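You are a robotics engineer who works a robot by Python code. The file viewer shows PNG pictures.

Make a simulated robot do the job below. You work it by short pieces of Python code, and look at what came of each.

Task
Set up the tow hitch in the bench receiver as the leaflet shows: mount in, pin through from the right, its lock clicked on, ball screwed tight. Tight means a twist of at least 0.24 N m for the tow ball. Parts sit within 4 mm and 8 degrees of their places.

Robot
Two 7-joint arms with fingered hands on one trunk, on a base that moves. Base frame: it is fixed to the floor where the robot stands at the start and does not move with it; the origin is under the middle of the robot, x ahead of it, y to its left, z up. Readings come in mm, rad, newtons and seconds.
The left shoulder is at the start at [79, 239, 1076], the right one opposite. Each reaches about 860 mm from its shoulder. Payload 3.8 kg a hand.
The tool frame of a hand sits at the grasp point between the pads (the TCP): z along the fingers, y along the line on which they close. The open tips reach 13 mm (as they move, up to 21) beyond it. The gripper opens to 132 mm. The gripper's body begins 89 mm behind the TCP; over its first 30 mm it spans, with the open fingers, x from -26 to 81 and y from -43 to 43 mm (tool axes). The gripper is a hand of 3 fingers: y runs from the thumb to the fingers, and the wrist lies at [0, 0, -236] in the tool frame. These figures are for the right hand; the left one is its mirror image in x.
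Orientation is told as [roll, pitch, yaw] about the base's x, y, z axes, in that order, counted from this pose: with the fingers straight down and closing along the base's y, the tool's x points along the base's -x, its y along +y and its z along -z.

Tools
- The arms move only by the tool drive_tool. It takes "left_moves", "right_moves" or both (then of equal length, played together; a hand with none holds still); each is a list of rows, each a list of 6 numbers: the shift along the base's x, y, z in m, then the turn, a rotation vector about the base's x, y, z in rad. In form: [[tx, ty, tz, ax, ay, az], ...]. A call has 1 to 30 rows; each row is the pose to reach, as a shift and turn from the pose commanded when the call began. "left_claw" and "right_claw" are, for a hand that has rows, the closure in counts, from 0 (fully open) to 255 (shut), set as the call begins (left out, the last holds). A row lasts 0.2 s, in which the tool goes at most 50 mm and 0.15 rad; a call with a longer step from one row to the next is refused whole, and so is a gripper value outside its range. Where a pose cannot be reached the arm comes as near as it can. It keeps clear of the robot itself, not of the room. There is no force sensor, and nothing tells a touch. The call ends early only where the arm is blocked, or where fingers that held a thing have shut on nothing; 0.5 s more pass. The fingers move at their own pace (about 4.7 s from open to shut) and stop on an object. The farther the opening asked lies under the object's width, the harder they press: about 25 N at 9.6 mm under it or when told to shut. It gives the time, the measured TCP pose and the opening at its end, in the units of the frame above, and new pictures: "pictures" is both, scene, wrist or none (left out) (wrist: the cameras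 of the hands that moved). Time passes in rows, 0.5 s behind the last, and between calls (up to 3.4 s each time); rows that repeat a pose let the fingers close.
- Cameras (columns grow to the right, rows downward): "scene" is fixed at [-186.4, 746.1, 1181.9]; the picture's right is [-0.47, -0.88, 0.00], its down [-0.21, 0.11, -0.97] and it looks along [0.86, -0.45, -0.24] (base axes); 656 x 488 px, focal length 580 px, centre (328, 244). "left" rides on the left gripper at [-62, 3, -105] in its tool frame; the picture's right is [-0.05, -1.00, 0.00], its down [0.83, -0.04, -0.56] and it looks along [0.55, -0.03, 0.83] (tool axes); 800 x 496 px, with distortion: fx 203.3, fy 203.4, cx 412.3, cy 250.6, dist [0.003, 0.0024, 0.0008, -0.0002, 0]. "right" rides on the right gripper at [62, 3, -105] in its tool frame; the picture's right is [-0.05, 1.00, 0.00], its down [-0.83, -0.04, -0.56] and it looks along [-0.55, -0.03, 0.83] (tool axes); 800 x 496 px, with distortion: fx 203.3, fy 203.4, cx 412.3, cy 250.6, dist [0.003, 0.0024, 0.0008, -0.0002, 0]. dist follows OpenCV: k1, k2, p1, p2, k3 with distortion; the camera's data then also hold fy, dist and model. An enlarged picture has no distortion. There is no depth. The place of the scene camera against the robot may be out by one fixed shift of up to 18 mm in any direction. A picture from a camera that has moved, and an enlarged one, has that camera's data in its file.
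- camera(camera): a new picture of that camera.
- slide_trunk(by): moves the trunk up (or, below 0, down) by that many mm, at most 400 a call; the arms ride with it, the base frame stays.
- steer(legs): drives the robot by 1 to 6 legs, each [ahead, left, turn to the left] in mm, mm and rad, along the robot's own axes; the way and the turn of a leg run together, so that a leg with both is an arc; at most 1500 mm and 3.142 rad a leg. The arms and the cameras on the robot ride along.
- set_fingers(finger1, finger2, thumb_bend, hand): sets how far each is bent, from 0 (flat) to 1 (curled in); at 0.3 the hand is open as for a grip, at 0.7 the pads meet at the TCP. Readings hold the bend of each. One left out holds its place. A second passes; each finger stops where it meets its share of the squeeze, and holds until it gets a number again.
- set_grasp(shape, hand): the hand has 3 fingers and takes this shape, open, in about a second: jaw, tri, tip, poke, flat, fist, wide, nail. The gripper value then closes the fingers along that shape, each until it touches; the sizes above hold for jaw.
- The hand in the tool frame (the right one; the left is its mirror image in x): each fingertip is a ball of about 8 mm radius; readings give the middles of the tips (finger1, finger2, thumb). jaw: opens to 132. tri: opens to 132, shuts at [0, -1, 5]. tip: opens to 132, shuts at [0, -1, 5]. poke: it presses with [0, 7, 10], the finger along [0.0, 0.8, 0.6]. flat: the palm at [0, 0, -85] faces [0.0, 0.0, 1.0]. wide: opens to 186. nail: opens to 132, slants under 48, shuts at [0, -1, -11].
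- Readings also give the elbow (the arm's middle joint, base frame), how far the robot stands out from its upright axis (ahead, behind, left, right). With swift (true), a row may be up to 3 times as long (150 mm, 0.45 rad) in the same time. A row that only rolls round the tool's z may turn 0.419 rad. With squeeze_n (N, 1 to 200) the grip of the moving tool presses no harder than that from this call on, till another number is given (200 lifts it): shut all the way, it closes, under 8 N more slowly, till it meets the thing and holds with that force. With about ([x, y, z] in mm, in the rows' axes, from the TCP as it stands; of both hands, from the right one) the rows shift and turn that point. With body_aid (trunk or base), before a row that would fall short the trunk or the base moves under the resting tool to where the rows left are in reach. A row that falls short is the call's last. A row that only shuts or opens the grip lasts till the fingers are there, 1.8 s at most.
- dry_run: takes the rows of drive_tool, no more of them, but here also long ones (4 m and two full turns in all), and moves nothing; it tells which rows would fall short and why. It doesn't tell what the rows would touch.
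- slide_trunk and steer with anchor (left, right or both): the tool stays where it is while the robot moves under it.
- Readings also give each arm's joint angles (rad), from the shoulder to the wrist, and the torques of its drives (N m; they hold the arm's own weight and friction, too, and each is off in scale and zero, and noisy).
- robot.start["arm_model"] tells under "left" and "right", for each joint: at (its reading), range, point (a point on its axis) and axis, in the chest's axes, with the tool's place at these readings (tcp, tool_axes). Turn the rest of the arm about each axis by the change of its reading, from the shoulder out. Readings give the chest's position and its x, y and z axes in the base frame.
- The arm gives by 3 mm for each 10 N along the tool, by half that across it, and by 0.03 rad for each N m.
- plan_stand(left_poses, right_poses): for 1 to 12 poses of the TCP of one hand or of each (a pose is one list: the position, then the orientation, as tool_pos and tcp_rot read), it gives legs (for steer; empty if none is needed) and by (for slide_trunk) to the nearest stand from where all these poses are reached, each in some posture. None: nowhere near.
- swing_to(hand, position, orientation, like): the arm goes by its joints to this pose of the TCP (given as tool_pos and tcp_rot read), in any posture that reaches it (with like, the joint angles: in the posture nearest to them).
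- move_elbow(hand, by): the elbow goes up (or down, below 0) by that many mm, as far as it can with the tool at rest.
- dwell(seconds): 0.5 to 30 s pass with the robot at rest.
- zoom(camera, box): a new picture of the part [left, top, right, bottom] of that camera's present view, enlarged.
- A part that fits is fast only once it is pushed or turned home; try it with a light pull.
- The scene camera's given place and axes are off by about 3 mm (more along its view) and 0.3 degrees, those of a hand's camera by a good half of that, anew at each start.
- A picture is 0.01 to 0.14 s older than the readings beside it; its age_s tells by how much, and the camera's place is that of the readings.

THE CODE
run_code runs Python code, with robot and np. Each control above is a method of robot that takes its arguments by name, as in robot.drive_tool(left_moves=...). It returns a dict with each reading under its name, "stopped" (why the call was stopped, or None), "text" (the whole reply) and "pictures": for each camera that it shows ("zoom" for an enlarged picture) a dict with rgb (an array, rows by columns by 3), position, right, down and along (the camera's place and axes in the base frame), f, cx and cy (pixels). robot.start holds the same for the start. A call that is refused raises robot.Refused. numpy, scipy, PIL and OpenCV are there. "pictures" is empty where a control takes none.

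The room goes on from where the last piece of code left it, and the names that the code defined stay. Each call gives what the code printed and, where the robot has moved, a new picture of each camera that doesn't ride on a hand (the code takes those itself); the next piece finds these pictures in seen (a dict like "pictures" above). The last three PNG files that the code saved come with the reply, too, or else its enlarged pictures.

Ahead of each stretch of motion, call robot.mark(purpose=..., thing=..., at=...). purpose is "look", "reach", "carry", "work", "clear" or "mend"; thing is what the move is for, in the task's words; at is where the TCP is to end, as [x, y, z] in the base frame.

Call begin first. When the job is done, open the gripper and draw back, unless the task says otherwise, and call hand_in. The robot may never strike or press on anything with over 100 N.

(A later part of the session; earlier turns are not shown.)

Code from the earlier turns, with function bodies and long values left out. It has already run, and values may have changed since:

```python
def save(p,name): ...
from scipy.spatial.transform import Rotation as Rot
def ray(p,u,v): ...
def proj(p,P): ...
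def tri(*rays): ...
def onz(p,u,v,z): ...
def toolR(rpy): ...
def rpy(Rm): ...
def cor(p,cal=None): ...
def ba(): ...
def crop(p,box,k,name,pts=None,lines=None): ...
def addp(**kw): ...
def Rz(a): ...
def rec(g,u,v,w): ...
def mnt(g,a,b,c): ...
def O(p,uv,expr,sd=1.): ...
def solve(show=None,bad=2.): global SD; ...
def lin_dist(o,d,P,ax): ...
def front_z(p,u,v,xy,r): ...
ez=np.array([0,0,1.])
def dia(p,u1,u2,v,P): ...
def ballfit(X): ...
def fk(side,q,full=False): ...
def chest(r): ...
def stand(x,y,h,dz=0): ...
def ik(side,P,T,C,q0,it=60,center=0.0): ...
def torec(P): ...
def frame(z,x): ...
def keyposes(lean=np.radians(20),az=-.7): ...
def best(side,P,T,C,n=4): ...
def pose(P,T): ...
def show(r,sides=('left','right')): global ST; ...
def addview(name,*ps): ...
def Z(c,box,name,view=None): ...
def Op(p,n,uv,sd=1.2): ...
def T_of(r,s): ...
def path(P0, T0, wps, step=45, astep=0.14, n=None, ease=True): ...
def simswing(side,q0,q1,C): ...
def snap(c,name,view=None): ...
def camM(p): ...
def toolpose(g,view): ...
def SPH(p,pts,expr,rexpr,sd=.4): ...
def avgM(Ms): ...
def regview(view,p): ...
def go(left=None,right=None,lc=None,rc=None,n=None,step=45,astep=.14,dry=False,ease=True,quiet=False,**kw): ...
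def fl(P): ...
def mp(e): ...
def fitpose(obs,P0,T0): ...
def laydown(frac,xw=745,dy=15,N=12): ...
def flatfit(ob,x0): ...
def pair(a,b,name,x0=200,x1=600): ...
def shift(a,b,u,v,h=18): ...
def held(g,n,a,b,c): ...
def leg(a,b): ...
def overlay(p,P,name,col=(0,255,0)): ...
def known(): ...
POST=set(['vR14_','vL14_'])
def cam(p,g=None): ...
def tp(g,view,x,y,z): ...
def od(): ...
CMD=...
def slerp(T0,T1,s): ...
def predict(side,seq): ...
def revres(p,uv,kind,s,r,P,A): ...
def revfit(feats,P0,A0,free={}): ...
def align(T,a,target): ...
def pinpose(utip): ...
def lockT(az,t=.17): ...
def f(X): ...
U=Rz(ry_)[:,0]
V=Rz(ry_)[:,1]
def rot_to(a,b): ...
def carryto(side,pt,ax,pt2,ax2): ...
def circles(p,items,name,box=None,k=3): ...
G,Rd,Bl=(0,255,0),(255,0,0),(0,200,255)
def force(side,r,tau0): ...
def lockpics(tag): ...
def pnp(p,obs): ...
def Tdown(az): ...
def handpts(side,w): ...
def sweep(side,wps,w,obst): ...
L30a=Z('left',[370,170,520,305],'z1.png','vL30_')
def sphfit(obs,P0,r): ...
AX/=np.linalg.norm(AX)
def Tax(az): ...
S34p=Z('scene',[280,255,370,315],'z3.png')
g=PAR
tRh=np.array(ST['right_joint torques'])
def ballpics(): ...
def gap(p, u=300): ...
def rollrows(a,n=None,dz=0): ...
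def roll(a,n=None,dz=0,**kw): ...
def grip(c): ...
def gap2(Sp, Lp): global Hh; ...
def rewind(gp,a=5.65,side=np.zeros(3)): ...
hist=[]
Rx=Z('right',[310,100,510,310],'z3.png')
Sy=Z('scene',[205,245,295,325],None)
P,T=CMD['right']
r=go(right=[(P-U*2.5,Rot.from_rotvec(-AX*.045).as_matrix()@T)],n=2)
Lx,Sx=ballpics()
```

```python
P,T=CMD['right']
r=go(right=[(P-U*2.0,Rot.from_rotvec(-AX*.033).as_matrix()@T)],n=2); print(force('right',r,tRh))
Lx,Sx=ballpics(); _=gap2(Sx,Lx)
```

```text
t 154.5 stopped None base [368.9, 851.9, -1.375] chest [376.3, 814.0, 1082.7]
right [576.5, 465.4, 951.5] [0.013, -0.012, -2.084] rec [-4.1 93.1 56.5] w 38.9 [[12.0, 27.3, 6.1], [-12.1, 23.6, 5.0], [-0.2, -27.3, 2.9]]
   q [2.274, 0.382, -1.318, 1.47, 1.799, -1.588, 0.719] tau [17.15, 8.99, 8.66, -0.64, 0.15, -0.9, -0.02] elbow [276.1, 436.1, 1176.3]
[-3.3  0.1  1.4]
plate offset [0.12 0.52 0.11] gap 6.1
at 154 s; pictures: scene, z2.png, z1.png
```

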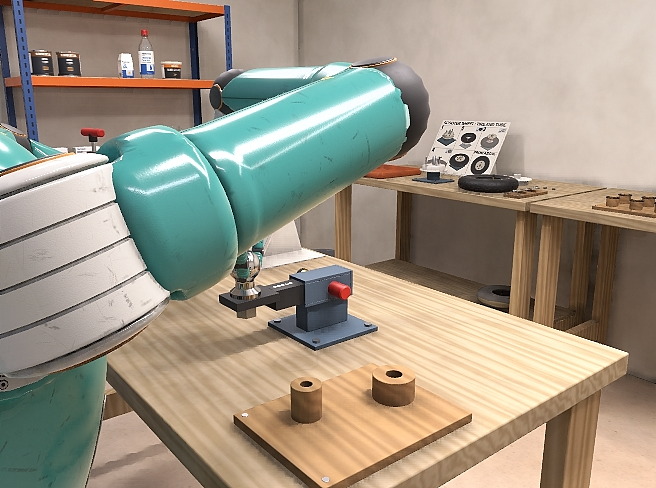

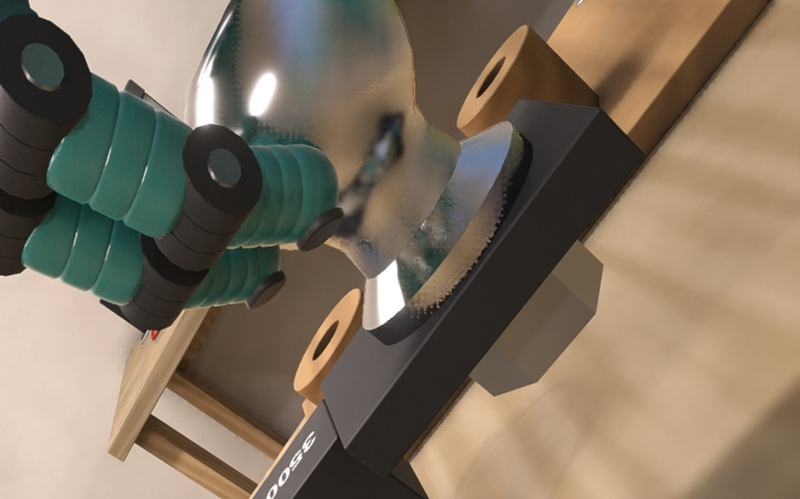

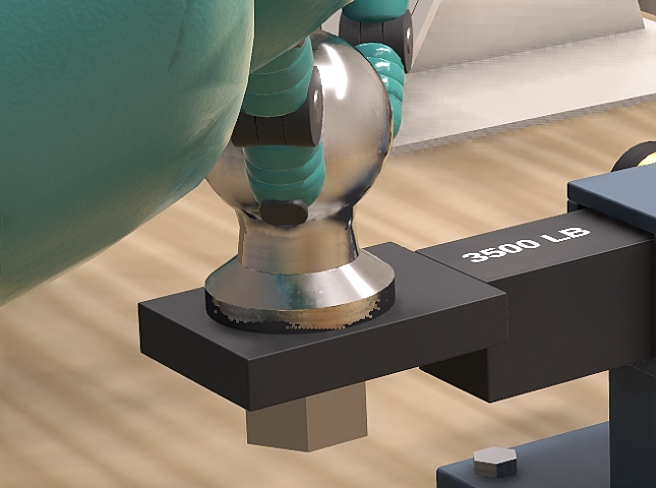

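```python
P,T=CMD['right']; Pe=P+ez*95-U*55-V*25
robot.mark(purpose='clear',thing='tow ball',at=fl(Pe))
r=grip(125); assert r['right_gripper_width']>60
r=go(right=[(P+ez*45+U*2,T),(Pe,T)],n=7)
POST.update(['vR50_','vL50_'])
Sx=Z('scene',[205,245,295,325],None); Lx=Z('left',[395,50,545,170],None,'vL34_'); _=gap2(Sx,Lx)
S50=Z('scene',[200,235,385,355],'z1.png'); R50=snap('right',None,'vR50_'); L50=Z('left',[360,50,560,280],'z3.png','vL50_')
uv=proj(cam(R50),[rec(g,70,-100,0),rec(g,-60,-100,0),rec(g,30,125,80),rec(g,-30,125,0),rec(g,70,-50,0)]); box=[*(uv.min(0)-15),*(uv.max(0)+15)]
R50a=Z('right',np.clip(box,0,[800,496,800,496]),'z2.png','vR50_')
S50p=Z('scene',[280,255,370,315],None); print('pin head shift px',shift(S34p,S50p,485,300,30),'lock shift px',shift(S34p,S50p,160,130,10))
```

```text
grip 155.9 68.3 -0.15 None
t 157.8 stopped None base [368.9, 851.9, -1.375] chest [375.1, 814.4, 1082.0]
right [526.4, 429.1, 1050.4] [0.013, -0.011, -2.082] rec [-60.   66.8 155.4] w 68.2 [[12.1, 42.3, 5.8], [-11.7, 41.6, 5.0], [0.1, -42.7, 3.5]]
   q [2.37, 0.545, -1.222, 1.431, 1.909, -1.758, 0.595] tau [15.59, 5.56, 6.63, -1.17, 0.07, -0.3, -0.15] elbow [230.1, 436.6, 1219.3]
plate offset [ 0.13  0.27 -0.27] gap 6.2
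pin head shift px [-3.165  0.575] lock shift px [ 1.069 -0.529]
at 158 s; pictures: scene, z1.png, z3.png, z2.png
```

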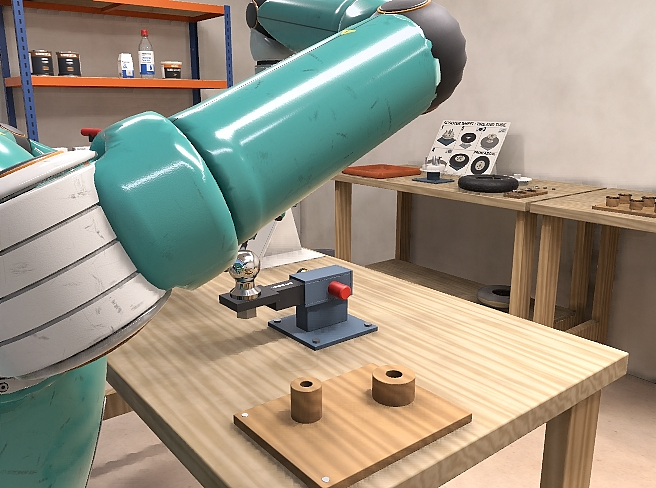

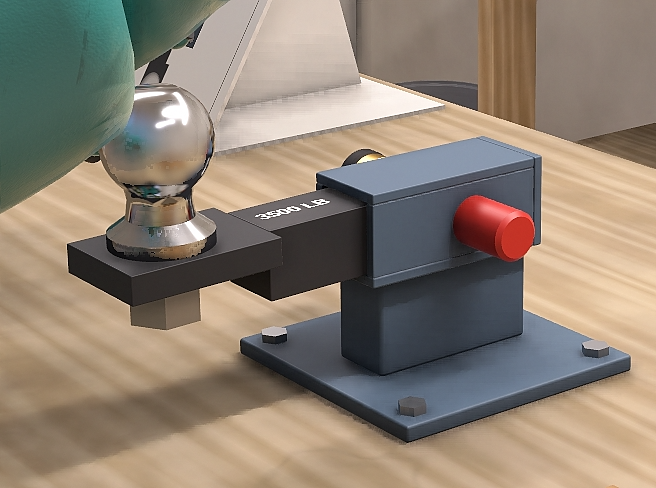

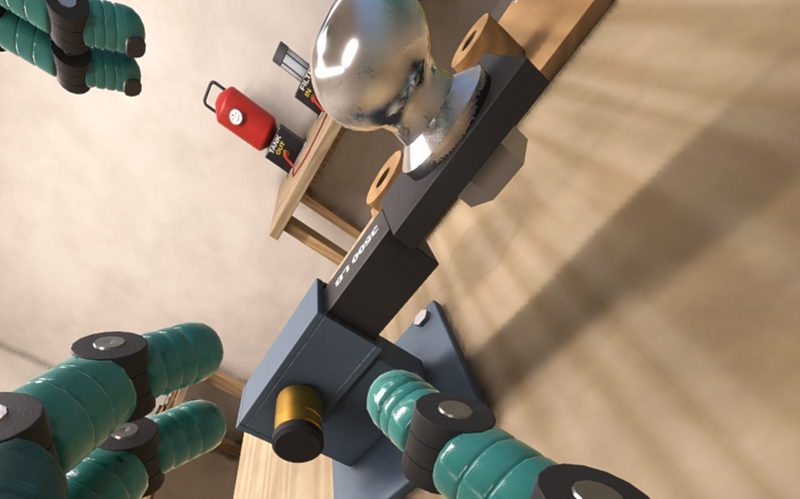

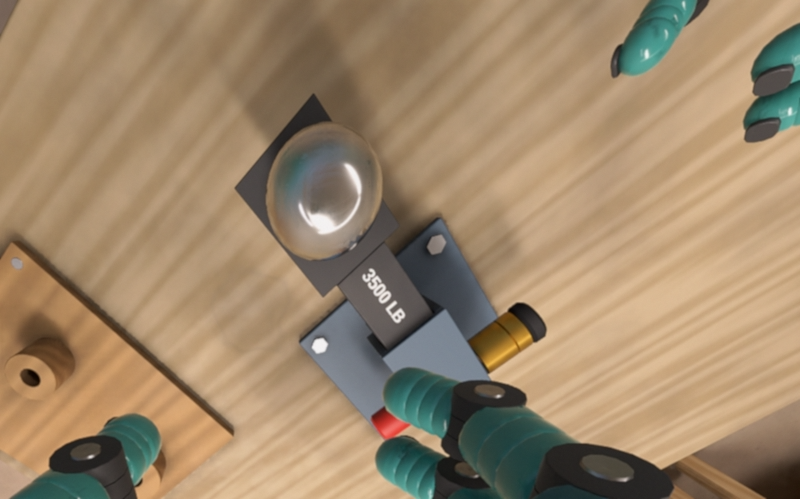

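```python
pnp(R50a,[((319.5,345.5),'rec(g,k1u,k1v,kw)'),((437,244),'rec(g,k3u,k3v,kw)'),((443,307),'rec(g,rW/2,0,rH/2)'),((383.5,355),'rec(g,-rW/2,0,rH/2)')])
L50a=Z('left',[370,170,520,305],None,'vL50_')
s1=[shift(L30a,L50a,*uv,10) for uv in ((314,30),(489,98),(353,437),(178,283),(282,340))]; print(np.array(s1))
its=[(rec(g,23.3,-54.8,-1),U,s,r_,G) for s,r_ in ((0,13.3),(31.4,14.2),(39.5,12.4))]+[(rec(g,-21.3,-54.8,0),-U,s,r_,Bl) for s,r_ in ((0,11.5),(30.9,9.6))]
circles(R50a,its,'z1.png',(360,280,570,450),4); circles(S50p,its,'z2.png',(90,90,550,380),2)
```

```text
pnp [ 0.8  0.8 -0.2 -0.3  0.6  0.5  0.5 -0.9 -0.2 -0.1  1.6  0.1 -1.1  1.5]
[[-0.153  0.066]
 [-0.286 -0.049]
 [-0.038 -0.279]
 [-0.286  0.15 ]
 [-1.065  1.573]]
at 158 s; pictures: z1.png, z2.png
```

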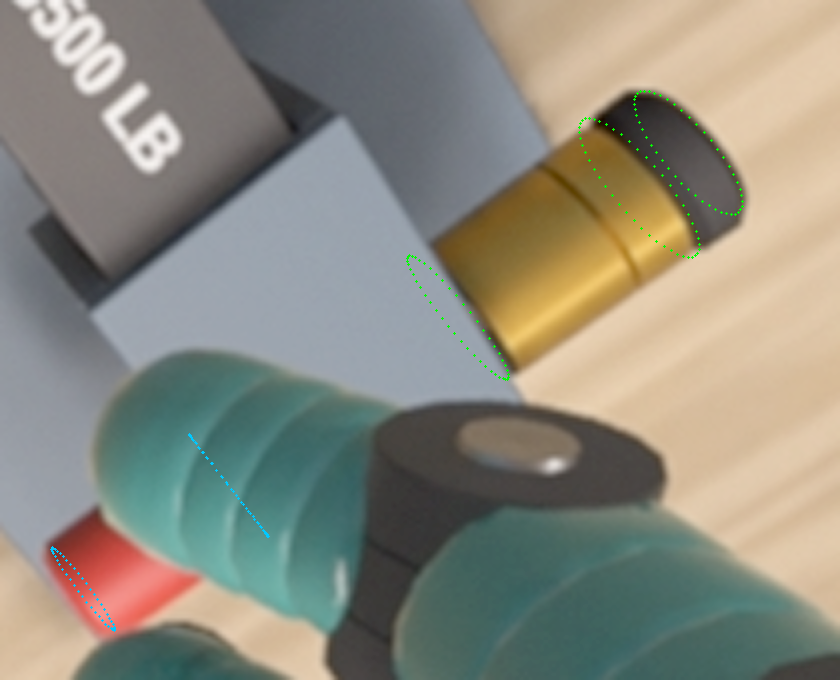

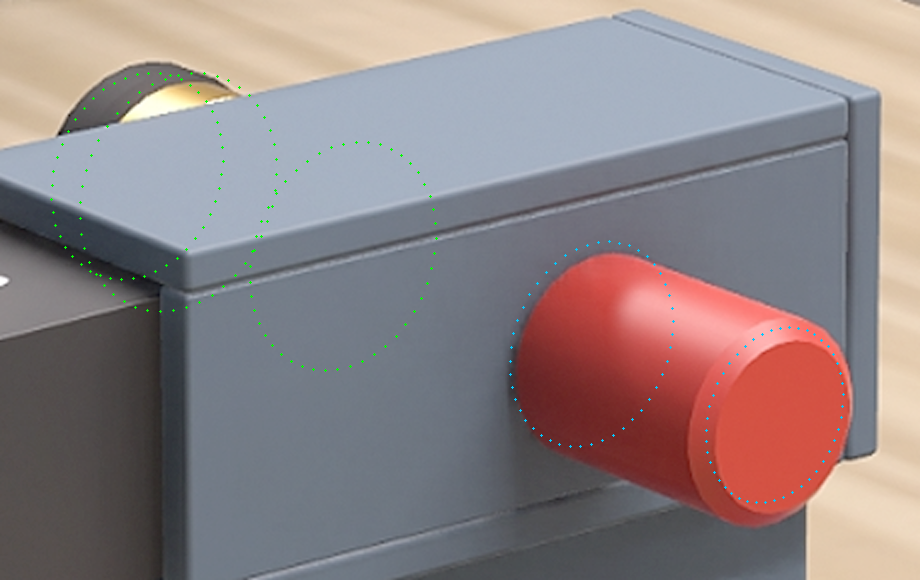

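Request:
hand_in()

```text
Handed in.
```

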